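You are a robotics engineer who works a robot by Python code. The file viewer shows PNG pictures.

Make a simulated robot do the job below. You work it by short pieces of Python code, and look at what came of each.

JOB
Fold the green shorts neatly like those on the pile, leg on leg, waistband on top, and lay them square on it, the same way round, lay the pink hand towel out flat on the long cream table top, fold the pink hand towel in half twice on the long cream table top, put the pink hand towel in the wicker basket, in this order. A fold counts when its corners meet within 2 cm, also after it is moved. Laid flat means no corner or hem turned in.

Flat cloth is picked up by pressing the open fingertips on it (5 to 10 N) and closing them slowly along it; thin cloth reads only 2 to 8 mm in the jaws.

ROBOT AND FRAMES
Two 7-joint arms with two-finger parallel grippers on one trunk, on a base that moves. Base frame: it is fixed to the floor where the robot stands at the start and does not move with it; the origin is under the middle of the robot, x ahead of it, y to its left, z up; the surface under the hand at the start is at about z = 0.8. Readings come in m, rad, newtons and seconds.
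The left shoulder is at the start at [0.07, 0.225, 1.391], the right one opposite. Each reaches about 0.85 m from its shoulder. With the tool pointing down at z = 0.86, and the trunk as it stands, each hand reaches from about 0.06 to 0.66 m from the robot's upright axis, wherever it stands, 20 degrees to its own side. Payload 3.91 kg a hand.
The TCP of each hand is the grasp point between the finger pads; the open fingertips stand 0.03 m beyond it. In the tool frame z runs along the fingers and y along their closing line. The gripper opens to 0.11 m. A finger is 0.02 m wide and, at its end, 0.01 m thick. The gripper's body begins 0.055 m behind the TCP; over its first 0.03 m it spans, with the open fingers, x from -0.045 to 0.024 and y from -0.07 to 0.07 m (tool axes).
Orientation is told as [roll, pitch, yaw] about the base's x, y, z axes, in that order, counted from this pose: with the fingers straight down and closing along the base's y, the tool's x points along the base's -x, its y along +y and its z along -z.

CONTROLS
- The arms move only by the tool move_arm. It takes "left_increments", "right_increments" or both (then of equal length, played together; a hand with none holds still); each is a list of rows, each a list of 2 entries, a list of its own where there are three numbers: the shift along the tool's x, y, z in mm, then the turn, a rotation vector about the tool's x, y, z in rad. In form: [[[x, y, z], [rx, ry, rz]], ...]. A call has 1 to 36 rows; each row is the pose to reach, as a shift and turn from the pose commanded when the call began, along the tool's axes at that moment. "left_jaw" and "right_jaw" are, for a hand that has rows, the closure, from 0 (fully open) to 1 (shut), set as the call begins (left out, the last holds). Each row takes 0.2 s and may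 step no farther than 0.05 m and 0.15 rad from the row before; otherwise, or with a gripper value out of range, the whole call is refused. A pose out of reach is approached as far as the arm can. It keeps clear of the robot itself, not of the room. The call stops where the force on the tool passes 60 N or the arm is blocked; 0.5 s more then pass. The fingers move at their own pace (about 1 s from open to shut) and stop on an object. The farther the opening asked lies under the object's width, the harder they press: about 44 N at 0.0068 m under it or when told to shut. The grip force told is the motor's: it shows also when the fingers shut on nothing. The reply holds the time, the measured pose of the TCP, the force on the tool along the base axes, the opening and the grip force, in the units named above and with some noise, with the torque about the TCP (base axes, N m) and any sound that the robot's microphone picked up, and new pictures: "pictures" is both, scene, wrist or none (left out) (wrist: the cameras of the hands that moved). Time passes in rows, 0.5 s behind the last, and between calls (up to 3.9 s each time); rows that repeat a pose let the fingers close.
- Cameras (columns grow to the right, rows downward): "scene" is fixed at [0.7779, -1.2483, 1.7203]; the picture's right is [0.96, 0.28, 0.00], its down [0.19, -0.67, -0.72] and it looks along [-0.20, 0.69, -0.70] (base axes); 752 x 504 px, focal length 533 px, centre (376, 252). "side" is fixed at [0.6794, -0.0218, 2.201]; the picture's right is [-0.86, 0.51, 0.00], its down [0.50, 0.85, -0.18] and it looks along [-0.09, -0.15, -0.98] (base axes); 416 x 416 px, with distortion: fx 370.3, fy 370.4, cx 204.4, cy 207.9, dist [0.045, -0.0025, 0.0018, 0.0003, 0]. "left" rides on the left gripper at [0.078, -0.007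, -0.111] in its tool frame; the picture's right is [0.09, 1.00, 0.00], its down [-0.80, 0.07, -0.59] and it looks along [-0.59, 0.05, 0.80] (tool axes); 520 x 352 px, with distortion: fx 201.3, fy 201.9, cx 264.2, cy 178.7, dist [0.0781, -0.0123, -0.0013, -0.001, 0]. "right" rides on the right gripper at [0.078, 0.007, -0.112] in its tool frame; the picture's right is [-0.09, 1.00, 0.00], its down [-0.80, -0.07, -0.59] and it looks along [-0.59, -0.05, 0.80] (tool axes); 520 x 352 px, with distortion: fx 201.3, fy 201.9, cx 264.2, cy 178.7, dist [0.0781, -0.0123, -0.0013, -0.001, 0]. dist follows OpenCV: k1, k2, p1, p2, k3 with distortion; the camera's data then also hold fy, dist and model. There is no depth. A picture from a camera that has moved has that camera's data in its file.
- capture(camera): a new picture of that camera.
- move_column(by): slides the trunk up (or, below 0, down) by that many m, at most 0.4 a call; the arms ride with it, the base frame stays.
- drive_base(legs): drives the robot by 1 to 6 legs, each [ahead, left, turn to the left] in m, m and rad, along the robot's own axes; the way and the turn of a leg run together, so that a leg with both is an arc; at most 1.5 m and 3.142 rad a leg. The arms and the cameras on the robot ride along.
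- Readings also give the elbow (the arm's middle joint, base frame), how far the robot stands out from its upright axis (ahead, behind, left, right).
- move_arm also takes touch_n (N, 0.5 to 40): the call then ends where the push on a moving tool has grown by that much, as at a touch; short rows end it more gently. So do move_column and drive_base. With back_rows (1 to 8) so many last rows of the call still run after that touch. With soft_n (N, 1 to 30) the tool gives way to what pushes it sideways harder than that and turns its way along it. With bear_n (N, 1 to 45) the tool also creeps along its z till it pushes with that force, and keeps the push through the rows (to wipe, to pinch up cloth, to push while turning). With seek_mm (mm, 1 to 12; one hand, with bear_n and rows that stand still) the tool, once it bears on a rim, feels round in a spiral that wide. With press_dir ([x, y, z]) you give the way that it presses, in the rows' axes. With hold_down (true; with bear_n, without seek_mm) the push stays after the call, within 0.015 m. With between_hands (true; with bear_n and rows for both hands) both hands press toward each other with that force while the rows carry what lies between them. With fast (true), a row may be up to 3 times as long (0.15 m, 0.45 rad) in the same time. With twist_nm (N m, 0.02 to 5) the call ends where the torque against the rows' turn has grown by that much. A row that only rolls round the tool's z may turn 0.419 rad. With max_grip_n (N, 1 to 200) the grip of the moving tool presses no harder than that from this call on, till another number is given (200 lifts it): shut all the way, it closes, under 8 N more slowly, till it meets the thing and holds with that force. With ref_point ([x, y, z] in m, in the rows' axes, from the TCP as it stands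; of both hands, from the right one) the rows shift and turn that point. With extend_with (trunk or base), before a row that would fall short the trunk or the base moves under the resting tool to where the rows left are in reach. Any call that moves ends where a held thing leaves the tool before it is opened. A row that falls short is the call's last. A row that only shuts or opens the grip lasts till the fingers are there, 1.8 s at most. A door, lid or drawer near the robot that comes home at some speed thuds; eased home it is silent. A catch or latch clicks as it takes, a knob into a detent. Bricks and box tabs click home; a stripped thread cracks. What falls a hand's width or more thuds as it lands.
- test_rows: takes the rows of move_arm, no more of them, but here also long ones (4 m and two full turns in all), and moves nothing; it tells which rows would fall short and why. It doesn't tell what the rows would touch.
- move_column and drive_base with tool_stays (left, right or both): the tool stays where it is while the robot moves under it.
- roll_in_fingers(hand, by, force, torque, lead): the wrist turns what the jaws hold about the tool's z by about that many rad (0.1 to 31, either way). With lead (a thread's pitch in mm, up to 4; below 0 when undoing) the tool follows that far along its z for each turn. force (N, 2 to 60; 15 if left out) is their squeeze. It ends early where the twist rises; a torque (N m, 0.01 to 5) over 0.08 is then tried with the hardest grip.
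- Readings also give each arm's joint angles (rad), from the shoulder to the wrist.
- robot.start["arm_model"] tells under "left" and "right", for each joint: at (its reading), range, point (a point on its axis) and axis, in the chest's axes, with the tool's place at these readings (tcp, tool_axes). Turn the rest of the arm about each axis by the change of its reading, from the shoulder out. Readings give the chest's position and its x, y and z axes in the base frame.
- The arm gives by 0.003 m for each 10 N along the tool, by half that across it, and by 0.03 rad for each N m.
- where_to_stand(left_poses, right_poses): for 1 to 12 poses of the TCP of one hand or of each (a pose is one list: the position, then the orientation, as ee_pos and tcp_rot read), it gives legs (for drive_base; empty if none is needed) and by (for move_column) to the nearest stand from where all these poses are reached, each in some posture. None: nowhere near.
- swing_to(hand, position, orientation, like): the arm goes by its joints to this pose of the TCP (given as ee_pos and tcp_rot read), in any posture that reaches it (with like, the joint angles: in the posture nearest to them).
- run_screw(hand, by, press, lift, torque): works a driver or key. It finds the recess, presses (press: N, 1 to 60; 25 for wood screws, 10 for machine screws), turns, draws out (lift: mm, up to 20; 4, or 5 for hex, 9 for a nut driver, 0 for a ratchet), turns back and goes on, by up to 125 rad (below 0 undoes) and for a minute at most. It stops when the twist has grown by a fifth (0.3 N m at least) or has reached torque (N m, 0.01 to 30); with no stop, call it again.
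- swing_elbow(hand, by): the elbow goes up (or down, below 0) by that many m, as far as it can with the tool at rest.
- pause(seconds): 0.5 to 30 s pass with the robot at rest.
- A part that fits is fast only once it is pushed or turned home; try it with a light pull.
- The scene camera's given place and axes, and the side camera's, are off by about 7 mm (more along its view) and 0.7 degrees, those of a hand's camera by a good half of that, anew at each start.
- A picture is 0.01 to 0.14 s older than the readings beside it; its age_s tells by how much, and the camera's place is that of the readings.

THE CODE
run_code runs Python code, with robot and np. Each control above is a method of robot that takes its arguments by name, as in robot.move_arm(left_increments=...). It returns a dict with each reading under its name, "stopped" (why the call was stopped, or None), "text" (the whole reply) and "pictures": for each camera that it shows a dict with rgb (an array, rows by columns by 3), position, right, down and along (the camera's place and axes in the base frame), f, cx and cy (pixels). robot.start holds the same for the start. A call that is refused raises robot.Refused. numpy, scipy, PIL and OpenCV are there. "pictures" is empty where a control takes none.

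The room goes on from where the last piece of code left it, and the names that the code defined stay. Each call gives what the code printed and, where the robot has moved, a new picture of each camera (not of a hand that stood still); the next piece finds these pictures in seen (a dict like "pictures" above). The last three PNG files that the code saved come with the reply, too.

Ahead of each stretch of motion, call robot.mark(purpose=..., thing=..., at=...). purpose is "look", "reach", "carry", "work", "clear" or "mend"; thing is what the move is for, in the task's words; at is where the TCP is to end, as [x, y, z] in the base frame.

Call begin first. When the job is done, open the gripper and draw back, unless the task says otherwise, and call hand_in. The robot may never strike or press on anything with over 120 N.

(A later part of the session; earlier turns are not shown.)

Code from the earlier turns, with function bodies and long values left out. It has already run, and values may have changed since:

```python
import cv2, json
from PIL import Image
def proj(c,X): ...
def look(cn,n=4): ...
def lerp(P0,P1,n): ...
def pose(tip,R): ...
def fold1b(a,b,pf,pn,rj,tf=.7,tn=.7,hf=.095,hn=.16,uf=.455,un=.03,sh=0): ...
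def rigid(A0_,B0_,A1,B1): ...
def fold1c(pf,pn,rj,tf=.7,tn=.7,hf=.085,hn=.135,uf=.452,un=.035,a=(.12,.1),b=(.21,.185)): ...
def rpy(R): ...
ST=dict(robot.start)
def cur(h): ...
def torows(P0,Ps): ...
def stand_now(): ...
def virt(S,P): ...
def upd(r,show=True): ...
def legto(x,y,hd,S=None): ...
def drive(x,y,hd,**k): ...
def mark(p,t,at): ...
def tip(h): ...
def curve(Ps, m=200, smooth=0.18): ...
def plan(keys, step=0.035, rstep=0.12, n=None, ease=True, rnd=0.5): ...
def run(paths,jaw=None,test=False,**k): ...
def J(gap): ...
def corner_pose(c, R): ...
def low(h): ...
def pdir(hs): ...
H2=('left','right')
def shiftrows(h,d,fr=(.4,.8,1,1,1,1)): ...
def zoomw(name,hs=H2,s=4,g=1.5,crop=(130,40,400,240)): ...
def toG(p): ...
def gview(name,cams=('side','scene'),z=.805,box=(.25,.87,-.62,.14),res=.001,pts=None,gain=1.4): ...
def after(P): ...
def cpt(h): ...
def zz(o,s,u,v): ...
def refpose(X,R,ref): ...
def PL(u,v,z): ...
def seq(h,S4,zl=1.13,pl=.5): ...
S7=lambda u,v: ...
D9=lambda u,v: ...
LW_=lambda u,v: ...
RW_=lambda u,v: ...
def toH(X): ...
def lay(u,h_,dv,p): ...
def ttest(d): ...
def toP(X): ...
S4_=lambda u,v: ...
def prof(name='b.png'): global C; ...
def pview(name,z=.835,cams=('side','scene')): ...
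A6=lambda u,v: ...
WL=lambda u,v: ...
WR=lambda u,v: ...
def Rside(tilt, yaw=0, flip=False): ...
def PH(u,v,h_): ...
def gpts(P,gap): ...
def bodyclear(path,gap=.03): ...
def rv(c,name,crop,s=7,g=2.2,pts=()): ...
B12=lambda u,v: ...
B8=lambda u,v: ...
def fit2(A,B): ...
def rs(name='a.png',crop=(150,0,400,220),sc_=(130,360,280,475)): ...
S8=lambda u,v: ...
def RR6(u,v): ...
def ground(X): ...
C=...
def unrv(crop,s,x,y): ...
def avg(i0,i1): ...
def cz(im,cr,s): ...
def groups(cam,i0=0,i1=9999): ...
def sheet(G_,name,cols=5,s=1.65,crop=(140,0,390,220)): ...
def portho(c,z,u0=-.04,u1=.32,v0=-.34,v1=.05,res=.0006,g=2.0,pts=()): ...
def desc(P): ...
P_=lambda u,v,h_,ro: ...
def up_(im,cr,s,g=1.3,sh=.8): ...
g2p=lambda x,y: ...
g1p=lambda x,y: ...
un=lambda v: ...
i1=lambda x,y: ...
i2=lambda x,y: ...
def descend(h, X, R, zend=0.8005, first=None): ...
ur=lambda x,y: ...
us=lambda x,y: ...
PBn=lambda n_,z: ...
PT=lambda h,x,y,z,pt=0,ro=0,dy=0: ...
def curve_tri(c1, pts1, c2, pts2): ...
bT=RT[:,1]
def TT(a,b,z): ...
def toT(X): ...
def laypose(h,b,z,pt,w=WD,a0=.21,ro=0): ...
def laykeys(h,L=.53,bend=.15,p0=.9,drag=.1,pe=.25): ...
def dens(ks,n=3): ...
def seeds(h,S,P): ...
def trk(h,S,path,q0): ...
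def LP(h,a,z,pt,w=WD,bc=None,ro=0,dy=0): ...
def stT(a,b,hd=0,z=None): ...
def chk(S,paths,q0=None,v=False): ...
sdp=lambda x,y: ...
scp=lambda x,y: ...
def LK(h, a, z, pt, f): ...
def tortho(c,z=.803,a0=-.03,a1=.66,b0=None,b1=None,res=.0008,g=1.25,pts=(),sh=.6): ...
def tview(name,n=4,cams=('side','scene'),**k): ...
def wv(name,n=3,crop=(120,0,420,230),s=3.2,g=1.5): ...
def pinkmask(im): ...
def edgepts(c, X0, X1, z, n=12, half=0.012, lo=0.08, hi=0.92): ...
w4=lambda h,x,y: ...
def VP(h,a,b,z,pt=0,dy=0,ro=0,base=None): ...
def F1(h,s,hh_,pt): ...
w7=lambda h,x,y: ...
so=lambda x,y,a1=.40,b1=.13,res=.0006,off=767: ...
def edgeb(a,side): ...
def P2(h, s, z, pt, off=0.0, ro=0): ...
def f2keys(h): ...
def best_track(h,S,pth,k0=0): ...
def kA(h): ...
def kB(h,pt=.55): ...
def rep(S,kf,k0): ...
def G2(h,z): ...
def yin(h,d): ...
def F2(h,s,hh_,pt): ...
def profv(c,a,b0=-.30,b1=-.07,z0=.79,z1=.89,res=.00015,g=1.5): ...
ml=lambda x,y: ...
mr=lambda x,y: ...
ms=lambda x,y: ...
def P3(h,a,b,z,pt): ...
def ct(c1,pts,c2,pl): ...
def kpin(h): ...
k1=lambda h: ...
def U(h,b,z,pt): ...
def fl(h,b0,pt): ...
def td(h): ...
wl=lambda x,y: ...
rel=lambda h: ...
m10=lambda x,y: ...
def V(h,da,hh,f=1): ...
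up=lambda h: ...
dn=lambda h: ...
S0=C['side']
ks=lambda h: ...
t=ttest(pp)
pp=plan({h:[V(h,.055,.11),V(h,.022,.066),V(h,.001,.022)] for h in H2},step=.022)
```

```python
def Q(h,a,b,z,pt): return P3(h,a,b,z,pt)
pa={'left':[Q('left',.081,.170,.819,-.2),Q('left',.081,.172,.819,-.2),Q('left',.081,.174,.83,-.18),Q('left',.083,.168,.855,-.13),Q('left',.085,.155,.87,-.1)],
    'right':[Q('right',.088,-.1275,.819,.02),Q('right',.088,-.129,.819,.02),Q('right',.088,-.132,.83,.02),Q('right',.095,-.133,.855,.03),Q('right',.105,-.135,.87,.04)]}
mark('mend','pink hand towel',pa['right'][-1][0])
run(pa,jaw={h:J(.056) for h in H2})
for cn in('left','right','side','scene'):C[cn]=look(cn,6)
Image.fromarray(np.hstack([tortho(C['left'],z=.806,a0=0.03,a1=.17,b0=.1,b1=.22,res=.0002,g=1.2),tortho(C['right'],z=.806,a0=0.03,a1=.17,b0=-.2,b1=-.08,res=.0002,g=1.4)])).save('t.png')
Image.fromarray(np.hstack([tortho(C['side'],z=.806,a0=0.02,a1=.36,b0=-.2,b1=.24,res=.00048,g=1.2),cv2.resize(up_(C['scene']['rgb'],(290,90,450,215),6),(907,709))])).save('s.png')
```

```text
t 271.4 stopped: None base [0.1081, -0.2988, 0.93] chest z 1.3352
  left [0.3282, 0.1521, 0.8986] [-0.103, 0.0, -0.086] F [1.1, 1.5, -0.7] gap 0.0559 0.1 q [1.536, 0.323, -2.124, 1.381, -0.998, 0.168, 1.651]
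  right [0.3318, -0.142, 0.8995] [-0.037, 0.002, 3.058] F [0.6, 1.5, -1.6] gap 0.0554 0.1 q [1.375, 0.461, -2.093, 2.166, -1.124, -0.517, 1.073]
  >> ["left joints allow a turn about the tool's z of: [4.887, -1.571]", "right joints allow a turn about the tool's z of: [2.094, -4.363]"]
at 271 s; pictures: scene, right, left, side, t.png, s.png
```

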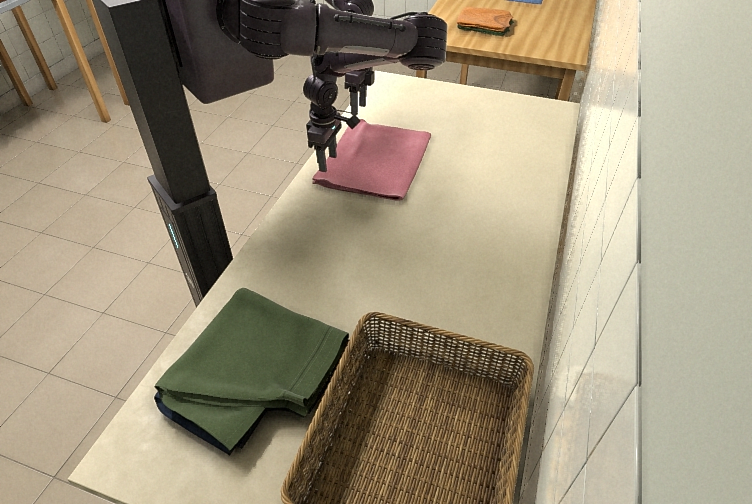

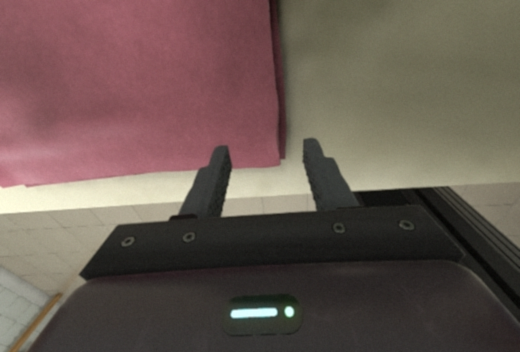

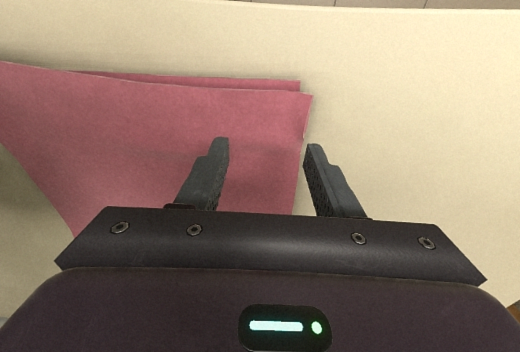

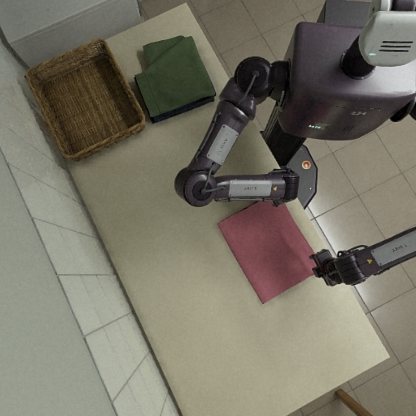

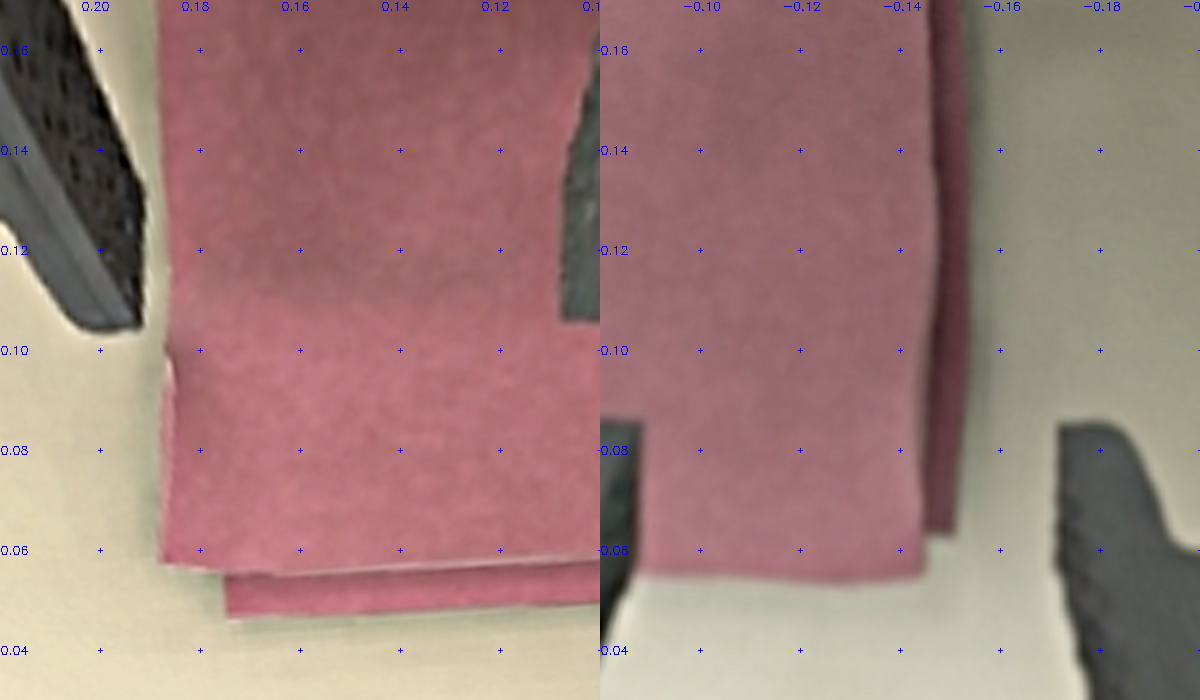

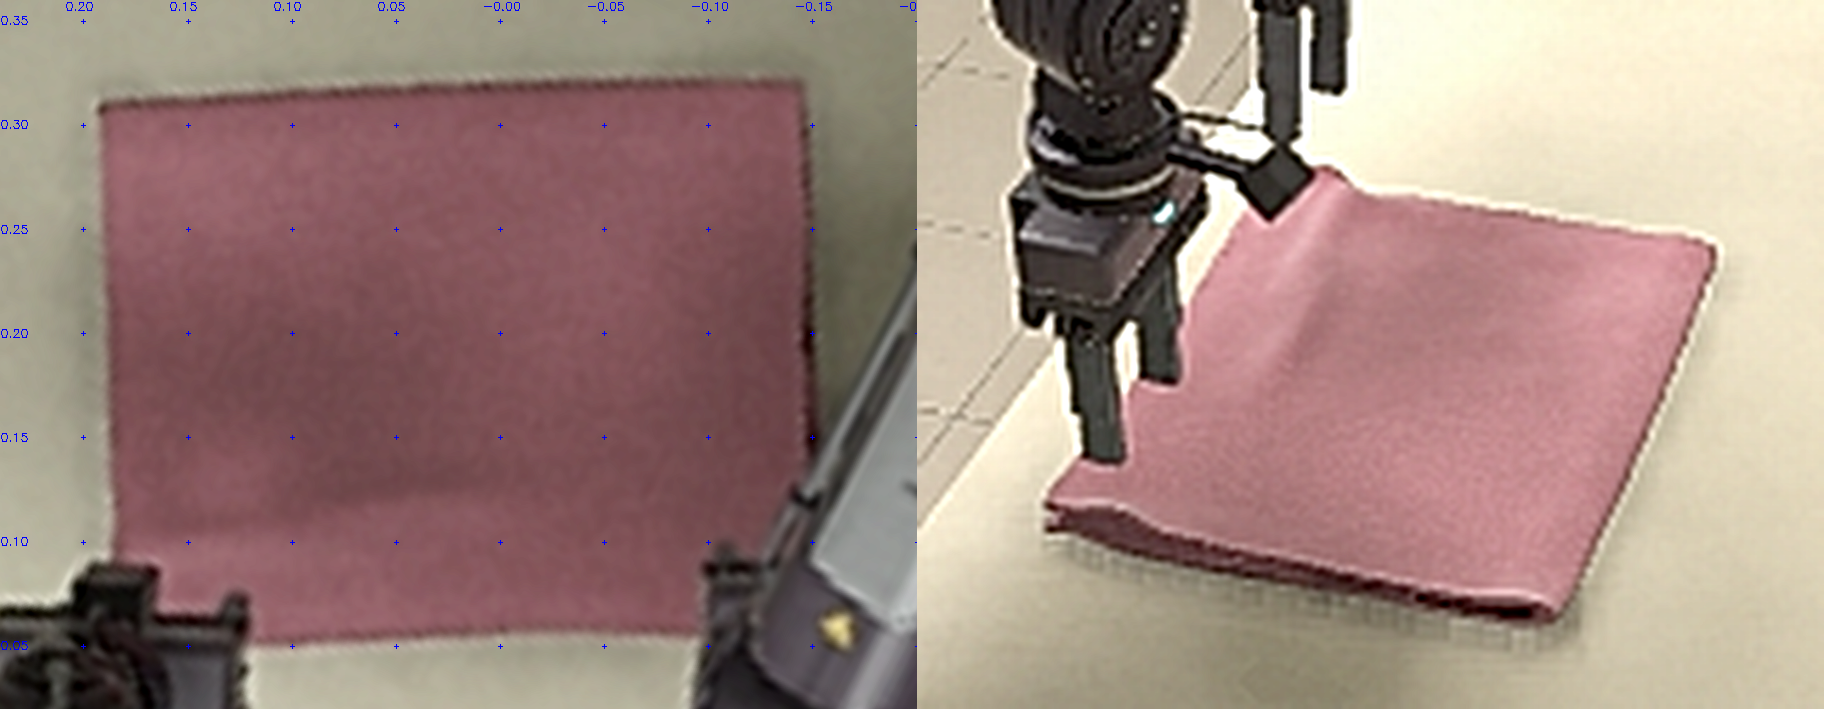

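```python
C['scene']=look('scene',10)
Image.fromarray(np.hstack([up_(C['scene']['rgb'],(335,110,395,160),16,1.0,.8),up_(C['left']['rgb'],(220,65,340,185),6.667,1.3,.8)[:800]])).save('s.png')
for z in(.81,.82):
    print(z,[np.round((np.array(proj(C['scene'],TT(a,.186,z)))+.5-[335,110])*16) for a in(.056,.08,.1,.12,.15)])
```

```text
0.81 [array([303., 162.]), array([415., 184.]), array([509., 202.]), array([604., 220.]), array([747., 247.])]
0.82 [array([302., 118.]), array([414., 139.]), array([509., 157.]), array([604., 175.]), array([748., 202.])]
at 271 s; pictures: s.png
```

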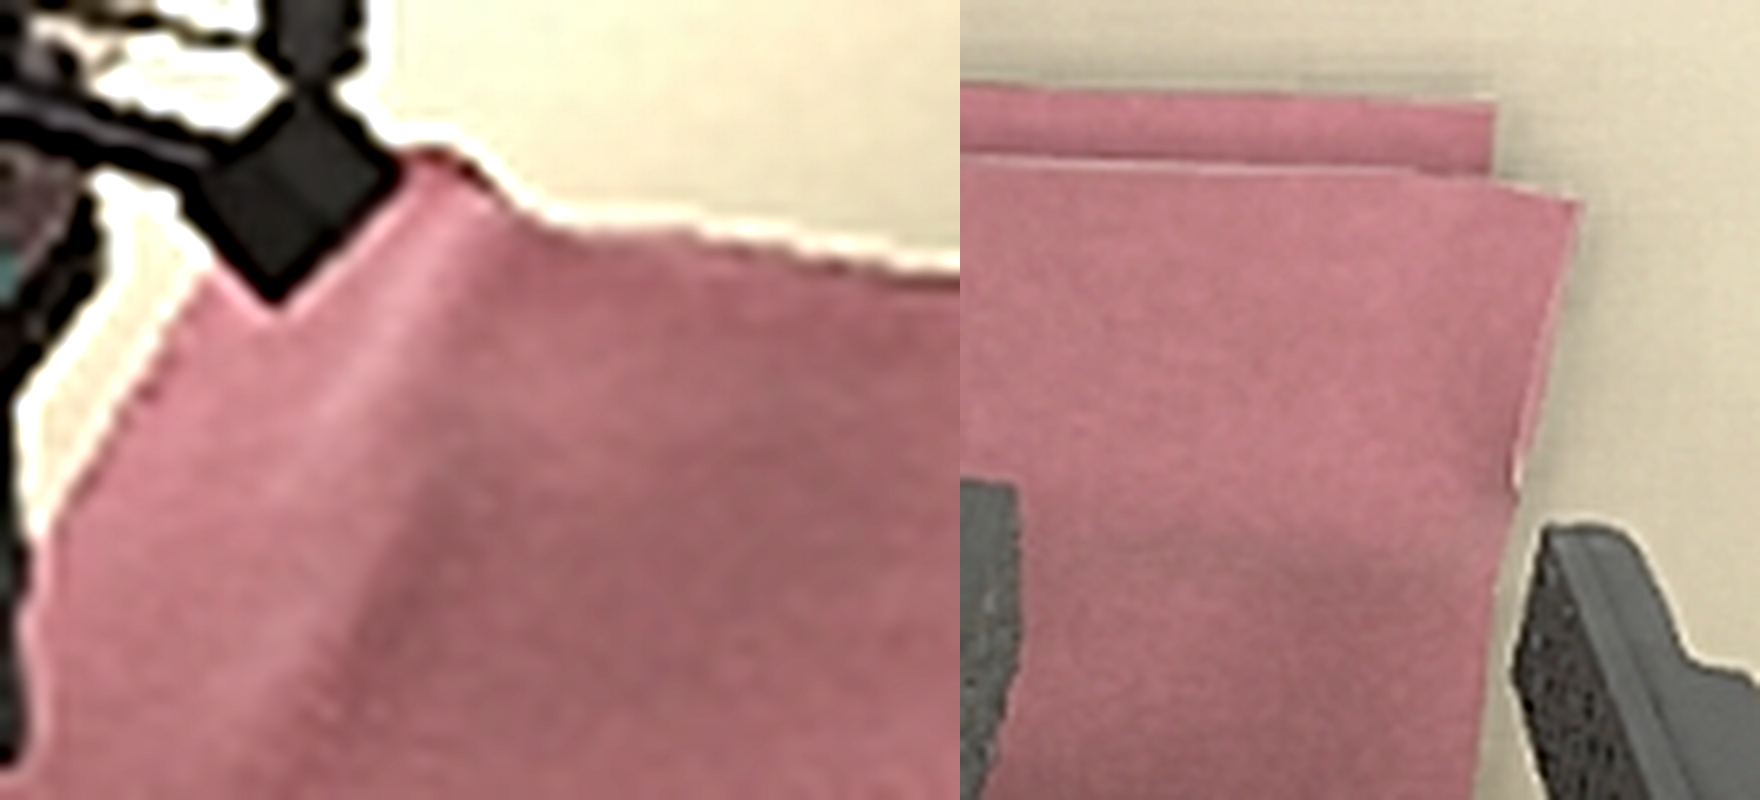

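```python
S=stand_now()
GA={'left':.108,'right':.275}
def W(h,b,z,pt): return P3(h,GA[h]-.011*(b+.125)/.28,b+(.004*(b+.125)/.28 if h=='right' else 0),z,pt)
p1={'left':[P3('left',.09,.05,.89,0),W('left',-.13,.86,.1),W('left',-.14,.802,.1)],'right':[P3('right',.22,-.14,.89,.08),W('right',-.14,.86,.1),W('right',-.14,.802,.1)]}
pth={h:dens([cur(h)]+p1[h]+[W(h,-.122,.806,.25),W(h,-.105,.85,.15),W(h,-.07,.895,0)],3) for h in H2}
print(chk(S,pth))
q1={h:trk(h,S,pth[h],ST[h+'_joint angles'])[0][0][-1] for h in H2}
for db in(.17,.2,.23):
  for hd in(.98,.8):
   for pt in(-.5,-.7,-.85):
    S2=stT(-.11,-.3055+db,hd)
    pa={h:dens([W(h,-.07+db,.895,0),W(h,.135,.87,pt*.6),W(h,.152,.842,pt),W(h,.152-.06*np.sin(pt),.842+.06*np.cos(pt),pt)],3) for h in H2}
    print(db,hd,pt,chk(S2,pa,q1))
```

```text
({'left': 0.0, 'right': 0.0}, array([0.051, 0.048]), {'left': 0.04, 'right': 0.18})
0.17 0.98 -0.5 ({'left': 0.0, 'right': 0.0}, array([0.03, 0.09]), {'left': 0.24, 'right': 0.05})
0.17 0.98 -0.7 ({'left': 0.0, 'right': 0.046}, array([0.016, 0.09 ]), {'left': 0.24, 'right': 0.04})
0.17 0.98 -0.85 ({'left': 0.0, 'right': 0.084}, array([0.015, 0.09 ]), {'left': 0.24, 'right': 0.04})
0.17 0.8 -0.5 ({'left': 0.0, 'right': 0.022}, array([0.027, 0.092]), {'left': 0.24, 'right': 0.04})
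0.17 0.8 -0.7 ({'left': 0.0, 'right': 0.071}, array([0.021, 0.092]), {'left': 0.24, 'right': 0.04})
0.17 0.8 -0.85 ({'left': 0.0, 'right': 0.108}, array([0.026, 0.092]), {'left': 0.24, 'right': 0.04})
0.2 0.98 -0.5 ({'left': 0.0, 'right': 0.0}, array([0.042, 0.089]), {'left': 0.24, 'right': 0.07})
0.2 0.98 -0.7 ({'left': 0.0, 'right': 0.031}, array([0.02 , 0.089]), {'left': 0.24, 'right': 0.04})
0.2 0.98 -0.85 ({'left': 0.0, 'right': 0.069}, array([0.017, 0.089]), {'left': 0.24, 'right': 0.04})
0.2 0.8 -0.5 ({'left': 0.0, 'right': 0.005}, array([0.027, 0.092]), {'left': 0.24, 'right': 0.04})
0.2 0.8 -0.7 ({'left': 0.0, 'right': 0.055}, array([0.008, 0.092]), {'left': 0.24, 'right': 0.04})
0.2 0.8 -0.85 ({'left': 0.0, 'right': 0.092}, array([0.001, 0.092]), {'left': 0.24, 'right': 0.04})
0.23 0.98 -0.5 ({'left': 0.0, 'right': 0.0}, array([0.048, 0.089]), {'left': 0.24, 'right': 0.11})
0.23 0.98 -0.7 ({'left': 0.0, 'right': 0.017}, array([0.025, 0.089]), {'left': 0.24, 'right': 0.04})
0.23 0.98 -0.85 ({'left': 0.0, 'right': 0.054}, array([0.019, 0.089]), {'left': 0.24, 'right': 0.04})
0.23 0.8 -0.5 ({'left': 0.0, 'right': 0.0}, array([0.038, 0.091]), {'left': 0.24, 'right': 0.05})
0.23 0.8 -0.7 ({'left': 0.0, 'right': 0.039}, array([0.026, 0.091]), {'left': 0.24, 'right': 0.04})
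0.23 0.8 -0.85 ({'left': 0.0, 'right': 0.077}, array([0.029, 0.091]), {'left': 0.24, 'right': 0.04})
at 271 s; pictures: none, as the robot has not moved
```

```python
PT={'left':-.8,'right':-.45}
S2=stT(-.11,-.3055+.22,.98)
print(chk(S2,{h:dens([W(h,.15,.895,0),W(h,.14,.87,PT[h]*.6),W(h,.152,.845,PT[h]),W(h,.152-.06*np.sin(PT[h]),.845+.06*np.cos(PT[h]),PT[h])],3) for h in H2},q1))
ks={'left':[P3('left',.092,.04,.89,0),P3('left',.108,-.125,.865,.12),P3('left',.108,-.1415,.825,.13)],
    'right':[P3('right',.23,-.138,.885,.08),P3('right',.275,-.138,.86,.12),P3('right',.275,-.138,.825,.13)]}
pp=plan(ks,step=.035)
t=ttest(pp);print(t,len(pp['left']),chk(S,pp))
if t.startswith('every'):
    mark('reach','pink hand towel',pp['right'][-1][0])
    run(pp,jaw={h:J(.045) for h in H2})
    for h in H2: print(h,toT(tip(h)).round(4))
    for cn in('left','right','side'):C[cn]=look(cn,5)
    Image.fromarray(np.hstack([tortho(C['left'],z=.806,a0=0.03,a1=.17,b0=-.2,b1=-.08,res=.0002,g=1.2),tortho(C['right'],z=.806,a0=0.21,a1=.35,b0=-.2,b1=-.08,res=.0002,g=1.4)])).save('t.png')
    Image.fromarray(tortho(C['side'],z=.806,a0=0.02,a1=.36,b0=-.2,b1=.24,res=.0004,g=1.2)).save('s.png')
```

```text
({'left': 0.0, 'right': 0.0}, array([0.057, 0.089]), {'left': 0.24, 'right': 0.12})
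every row is in reach 12 ({'left': 0.0, 'right': 0.0}, array([0.056, 0.05 ]), {'left': 0.11, 'right': 0.31})
t 274.9 stopped: None base [0.1081, -0.2988, 0.93] chest z 1.3349
  left [0.3343, -0.1501, 0.8547] [0.133, 0.003, -0.075] F [0.8, -0.7, 0.4] gap 0.0449 0.0 q [1.267, -0.288, -2.108, 1.56, -1.229, -0.372, 2.47]
  right [0.5003, -0.1564, 0.8559] [-0.129, 0.004, 3.061] F [1.0, 0.9, -0.5] gap 0.0445 0.0 q [1.375, 0.995, -2.173, 1.995, -0.749, -0.436, 0.271]
  >> ["left joints allow a turn about the tool's z of: [0.698, -0.698]", "right joints allow a turn about the tool's z of: [2.793, -3.316]"]
left [ 0.1086 -0.1402  0.825 ]
right [ 0.2749 -0.1371  0.8261]
at 275 s; pictures: scene, right, left, side, t.png, s.png
```

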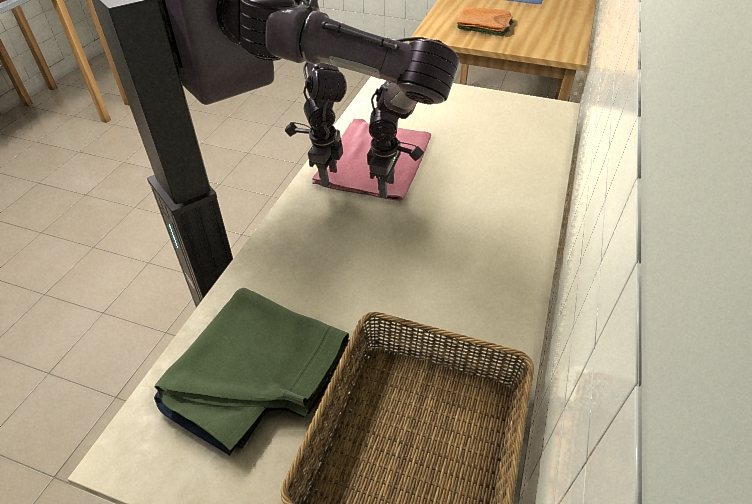

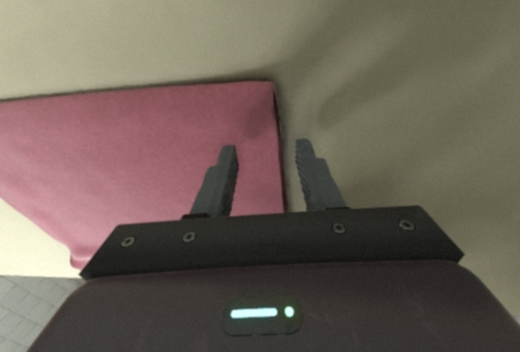

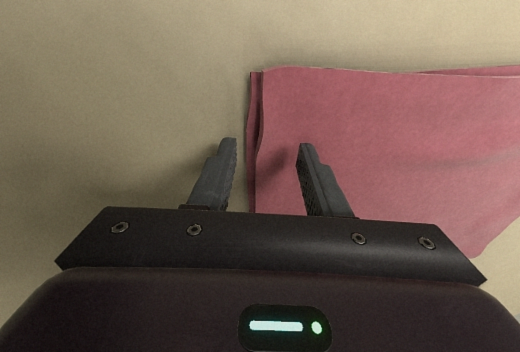

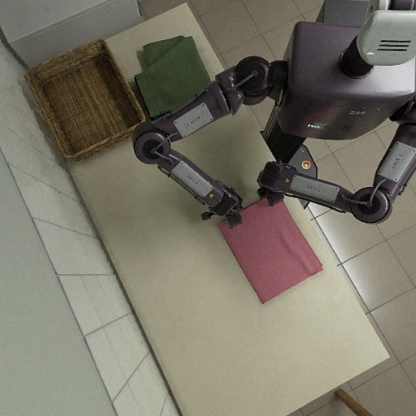

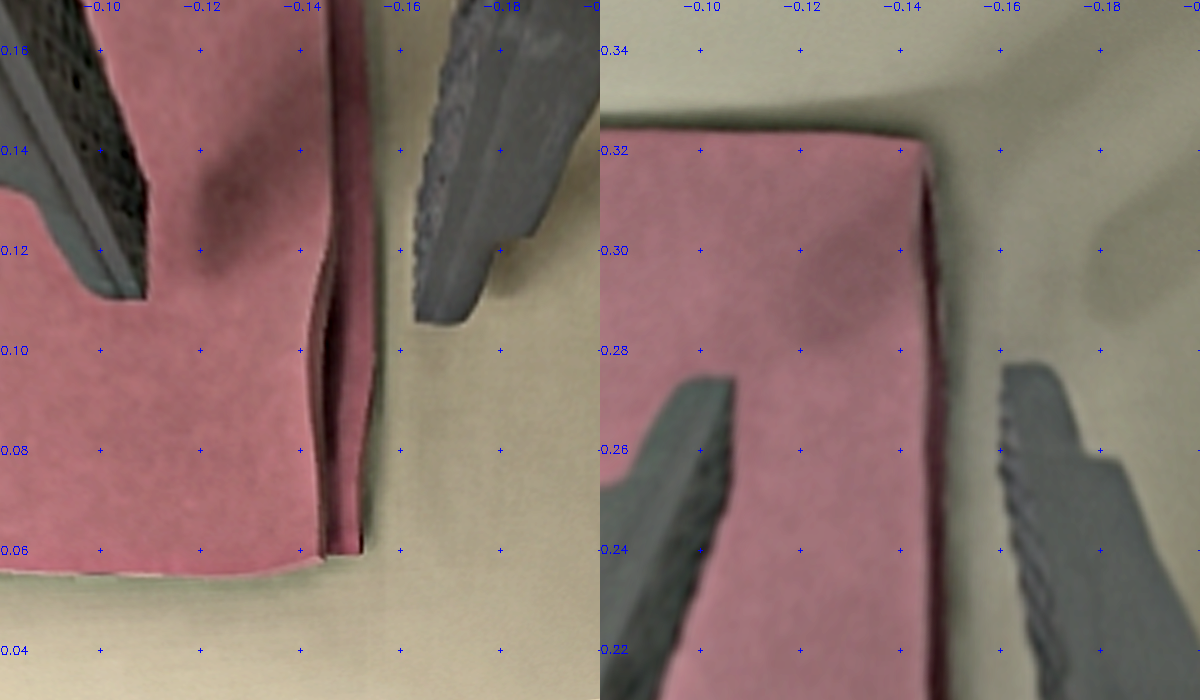

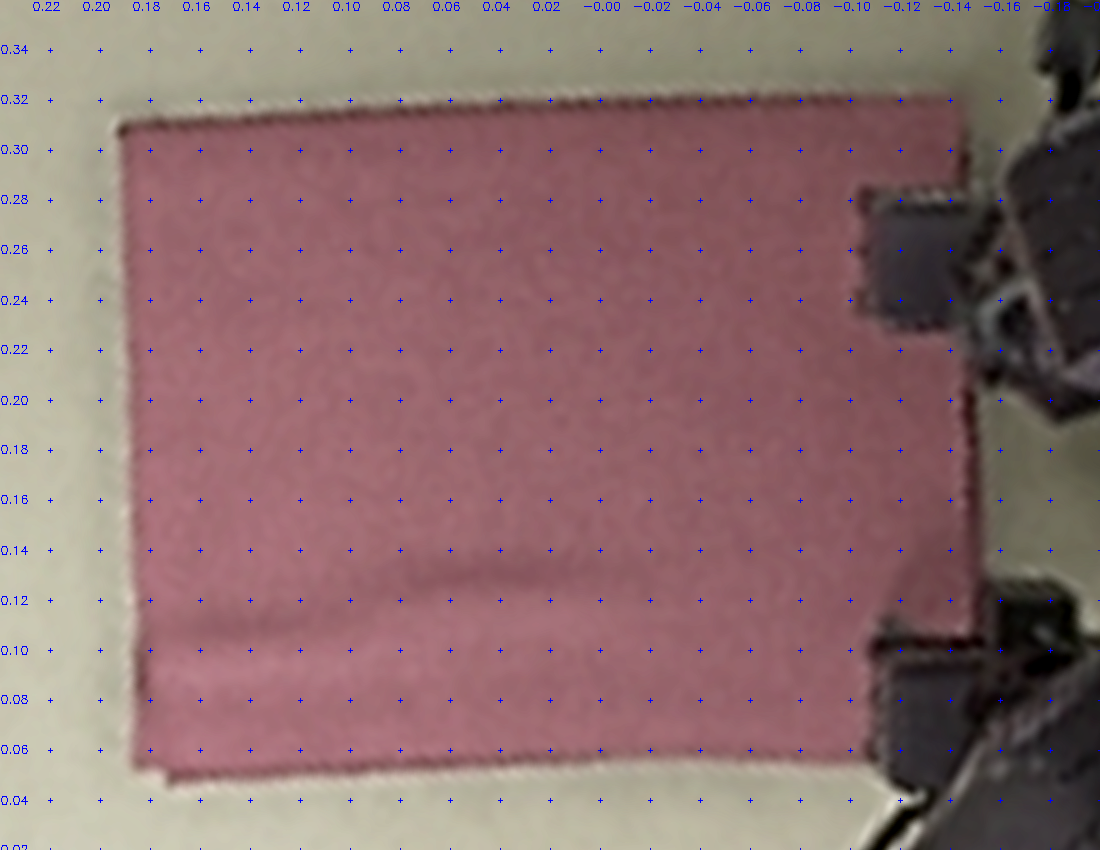

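```python
pa={h:shiftrows(h,[0,0,.8014-tip(h)[2]],fr=(.5,.85,1,1)) for h in H2}
mark('reach','pink hand towel',pa['right'][-1][0])
run(pa)
for h in H2: print(h,toT(tip(h)).round(4))
if all(2.5<ST[h+'_force'][2]<16 for h in H2):
    run({h:shiftrows(h,yin(h,bT)*.0185,fr=(.6,1,1,1,1)) for h in H2},jaw={h:1 for h in H2})
    for h in H2: print(h,toT(tip(h)).round(4))
wv('w.png',4,crop=(130,20,410,220),s=3.4)
C['scene']=look('scene',6)
Image.fromarray(up_(C['scene']['rgb'],(295,150,425,210),12)).save('s.png')
```

```text
t 276.0 stopped: None base [0.1081, -0.2988, 0.93] chest z 1.3369
  left [0.3345, -0.1504, 0.834] [0.131, 0.002, -0.077] F [-0.2, 1.6, 10.0] gap 0.0447 0.0 q [1.18, -0.272, -2.11, 1.484, -1.215, -0.431, 2.389]
  right [0.5004, -0.1558, 0.8344] [-0.129, 0.004, 3.061] F [0.7, -1.5, 13.5] gap 0.0442 0.1 q [1.26, 0.979, -2.107, 1.92, -0.714, -0.449, 0.208]
  >> ["left joints allow a turn about the tool's z of: [0.698, -0.873]", "right joints allow a turn about the tool's z of: [2.967, -3.316]"]
left [ 0.1088 -0.1405  0.8043]
right [ 0.275  -0.1365  0.8046]
t 277.9 stopped: None base [0.1081, -0.2988, 0.93] chest z 1.3366
  left [0.3371, -0.1315, 0.8362] [0.136, 0.003, -0.08] F [2.0, -0.1, 6.7] gap 0.0064 31.2 q [1.204, -0.234, -2.103, 1.496, -1.206, -0.422, 2.354]
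  right [0.5011, -0.1364, 0.836] [-0.14, -0.003, 3.063] F [0.2, 2.0, 6.8] gap 0.0055 44.1 q [1.264, 0.937, -2.08, 1.887, -0.731, -0.426, 0.229]
  >> ["left joints allow a turn about the tool's z of: [1.047, -0.873]", "right joints allow a turn about the tool's z of: [2.967, -3.316]"]
left [ 0.1103 -0.1214  0.8065]
right [ 0.2743 -0.1168  0.8063]
at 278 s; pictures: scene, right, left, side, w.png, s.png
```

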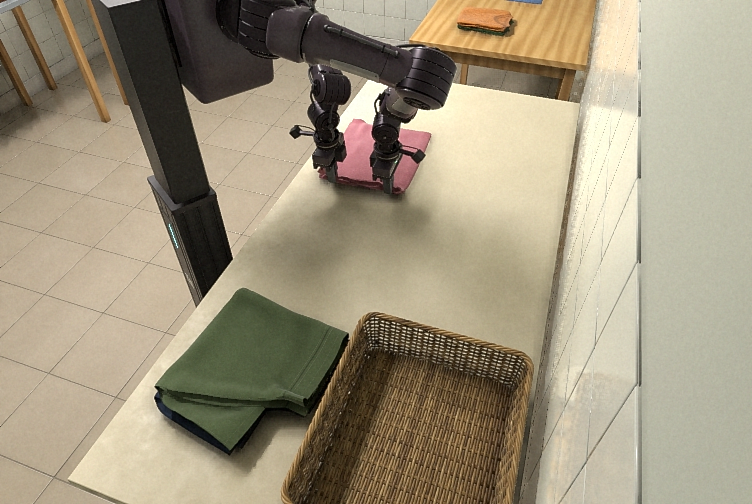

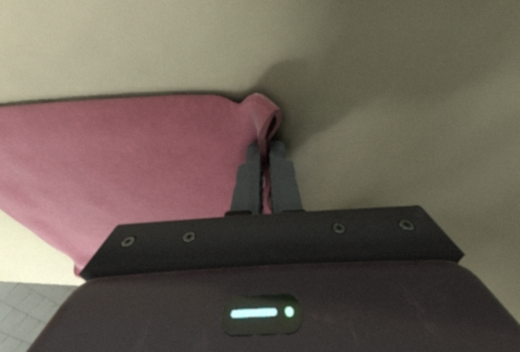

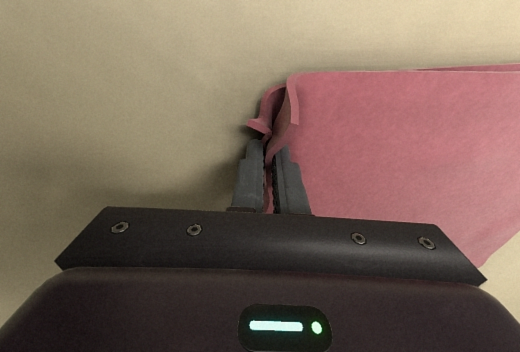

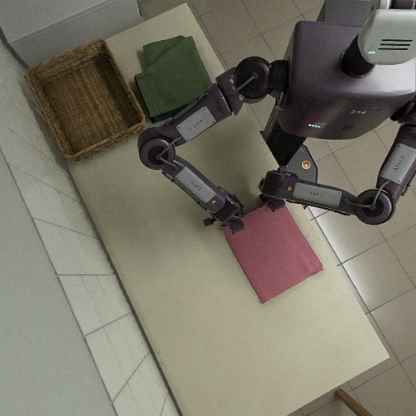

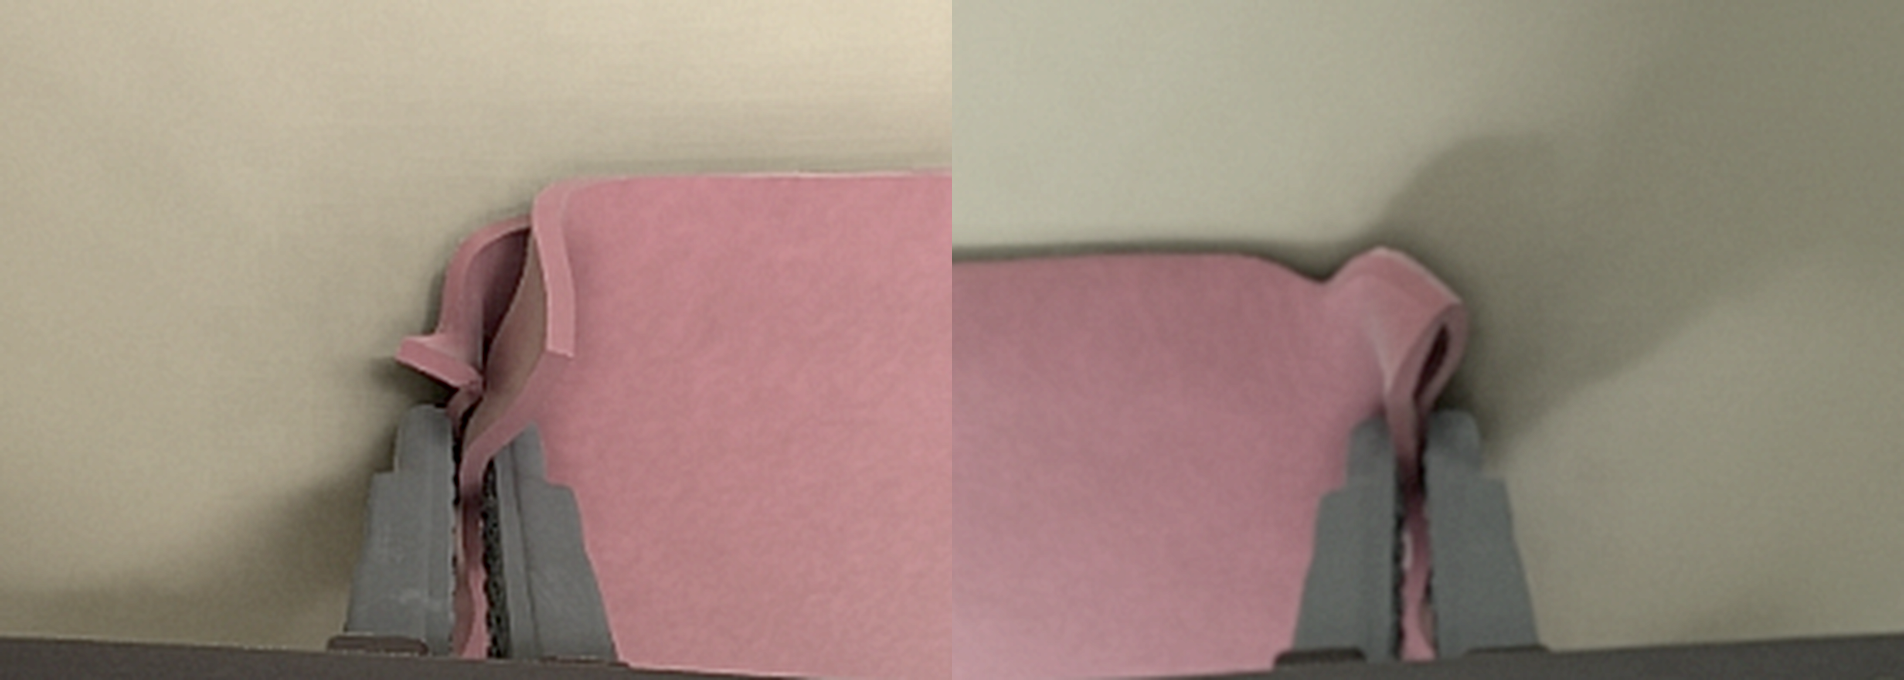

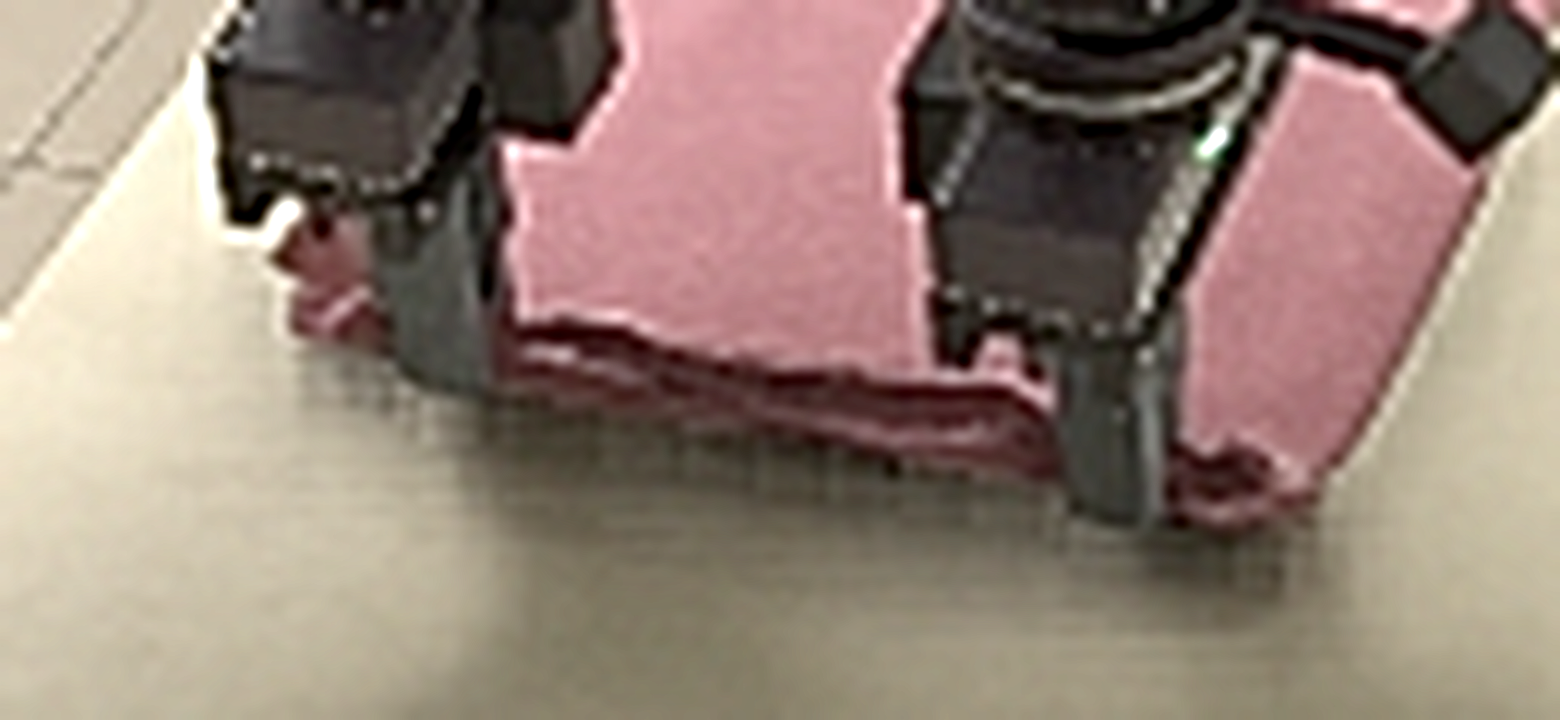

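```python
G2={h:toT(tip(h)) for h in H2}
def W(h,b,z,pt):
    f=(b+.1214)/.275
    return P3(h,G2[h][0]-.011*f,b+(G2[h][1]-G2['left'][1])+(.002*f if h=='right' else 0),z,pt)
S2=stT(-.115,-.3055+.175,.98)
pp=plan({h:[W(h,-.113,.84,.08),W(h,-.092,.88,0)] for h in H2},step=.02)
q1={h:trk(h,S,pp[h],ST[h+'_joint angles'])[0][0][-1] for h in H2}
PT={'left':-.8,'right':-.42}
c=chk(S2,{h:dens([W(h,.083,.88,0),W(h,.125,.865,PT[h]*.6),W(h,.152,.845,PT[h]),W(h,.152-.06*np.sin(PT[h]),.845+.06*np.cos(PT[h]),PT[h])],3) for h in H2},q1);print(c)
if max(c[0].values())<.002:
    mark('work','pink hand towel',W('right',.083,.88,0)[0])
    run(pp)
    drive(*S2[:3])
    for h in H2: print(h,toT(tip(h)).round(4))
    wv('w.png',4,crop=(110,20,410,220),s=3.2)
    tview('t.png',5,a0=0,a1=.38,b0=-.1,b1=.26,res=.0004,z=.806)
```

```text
({'left': 0.0, 'right': 0.0}, array([0.054, 0.084]), {'left': 0.22, 'right': 0.09})
t 279.6 stopped: None base [0.1081, -0.2988, 0.93] chest z 1.3349
  left [0.3371, -0.0984, 0.9071] [-0.002, 0.0, -0.077] F [2.8, 0.0, -1.6] gap 0.0057 27.7 q [1.365, -0.021, -1.943, 1.723, -1.236, -0.262, 2.309]
  right [0.5023, -0.1044, 0.9077] [0.009, 0.005, 3.056] F [-0.3, -0.5, -2.4] gap 0.005 43.9 q [1.44, 0.815, -1.979, 1.902, -1.126, -0.248, 0.487]
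  >> ["left joints allow a turn about the tool's z of: [3.316, -0.698]", "right joints allow a turn about the tool's z of: [2.618, -3.665]"]
t 281.9 stopped: None base [0.1121, -0.1231, 0.915] chest z 1.3349
  left [0.3419, 0.0764, 0.9071] [-0.002, 0.002, -0.079] F [2.2, 0.0, 1.2] gap 0.0057 28.1 q [1.365, -0.019, -1.943, 1.723, -1.236, -0.262, 2.311]
  right [0.5067, 0.0701, 0.907] [0.007, 0.003, 3.056] F [0.3, 0.7, -1.7] gap 0.005 44.5 q [1.438, 0.817, -1.979, 1.901, -1.121, -0.248, 0.483]
left [0.1032 0.0824 0.8771]
right [0.2682 0.0853 0.877 ]
at 282 s; pictures: scene, right, left, side, w.png, t.png
```

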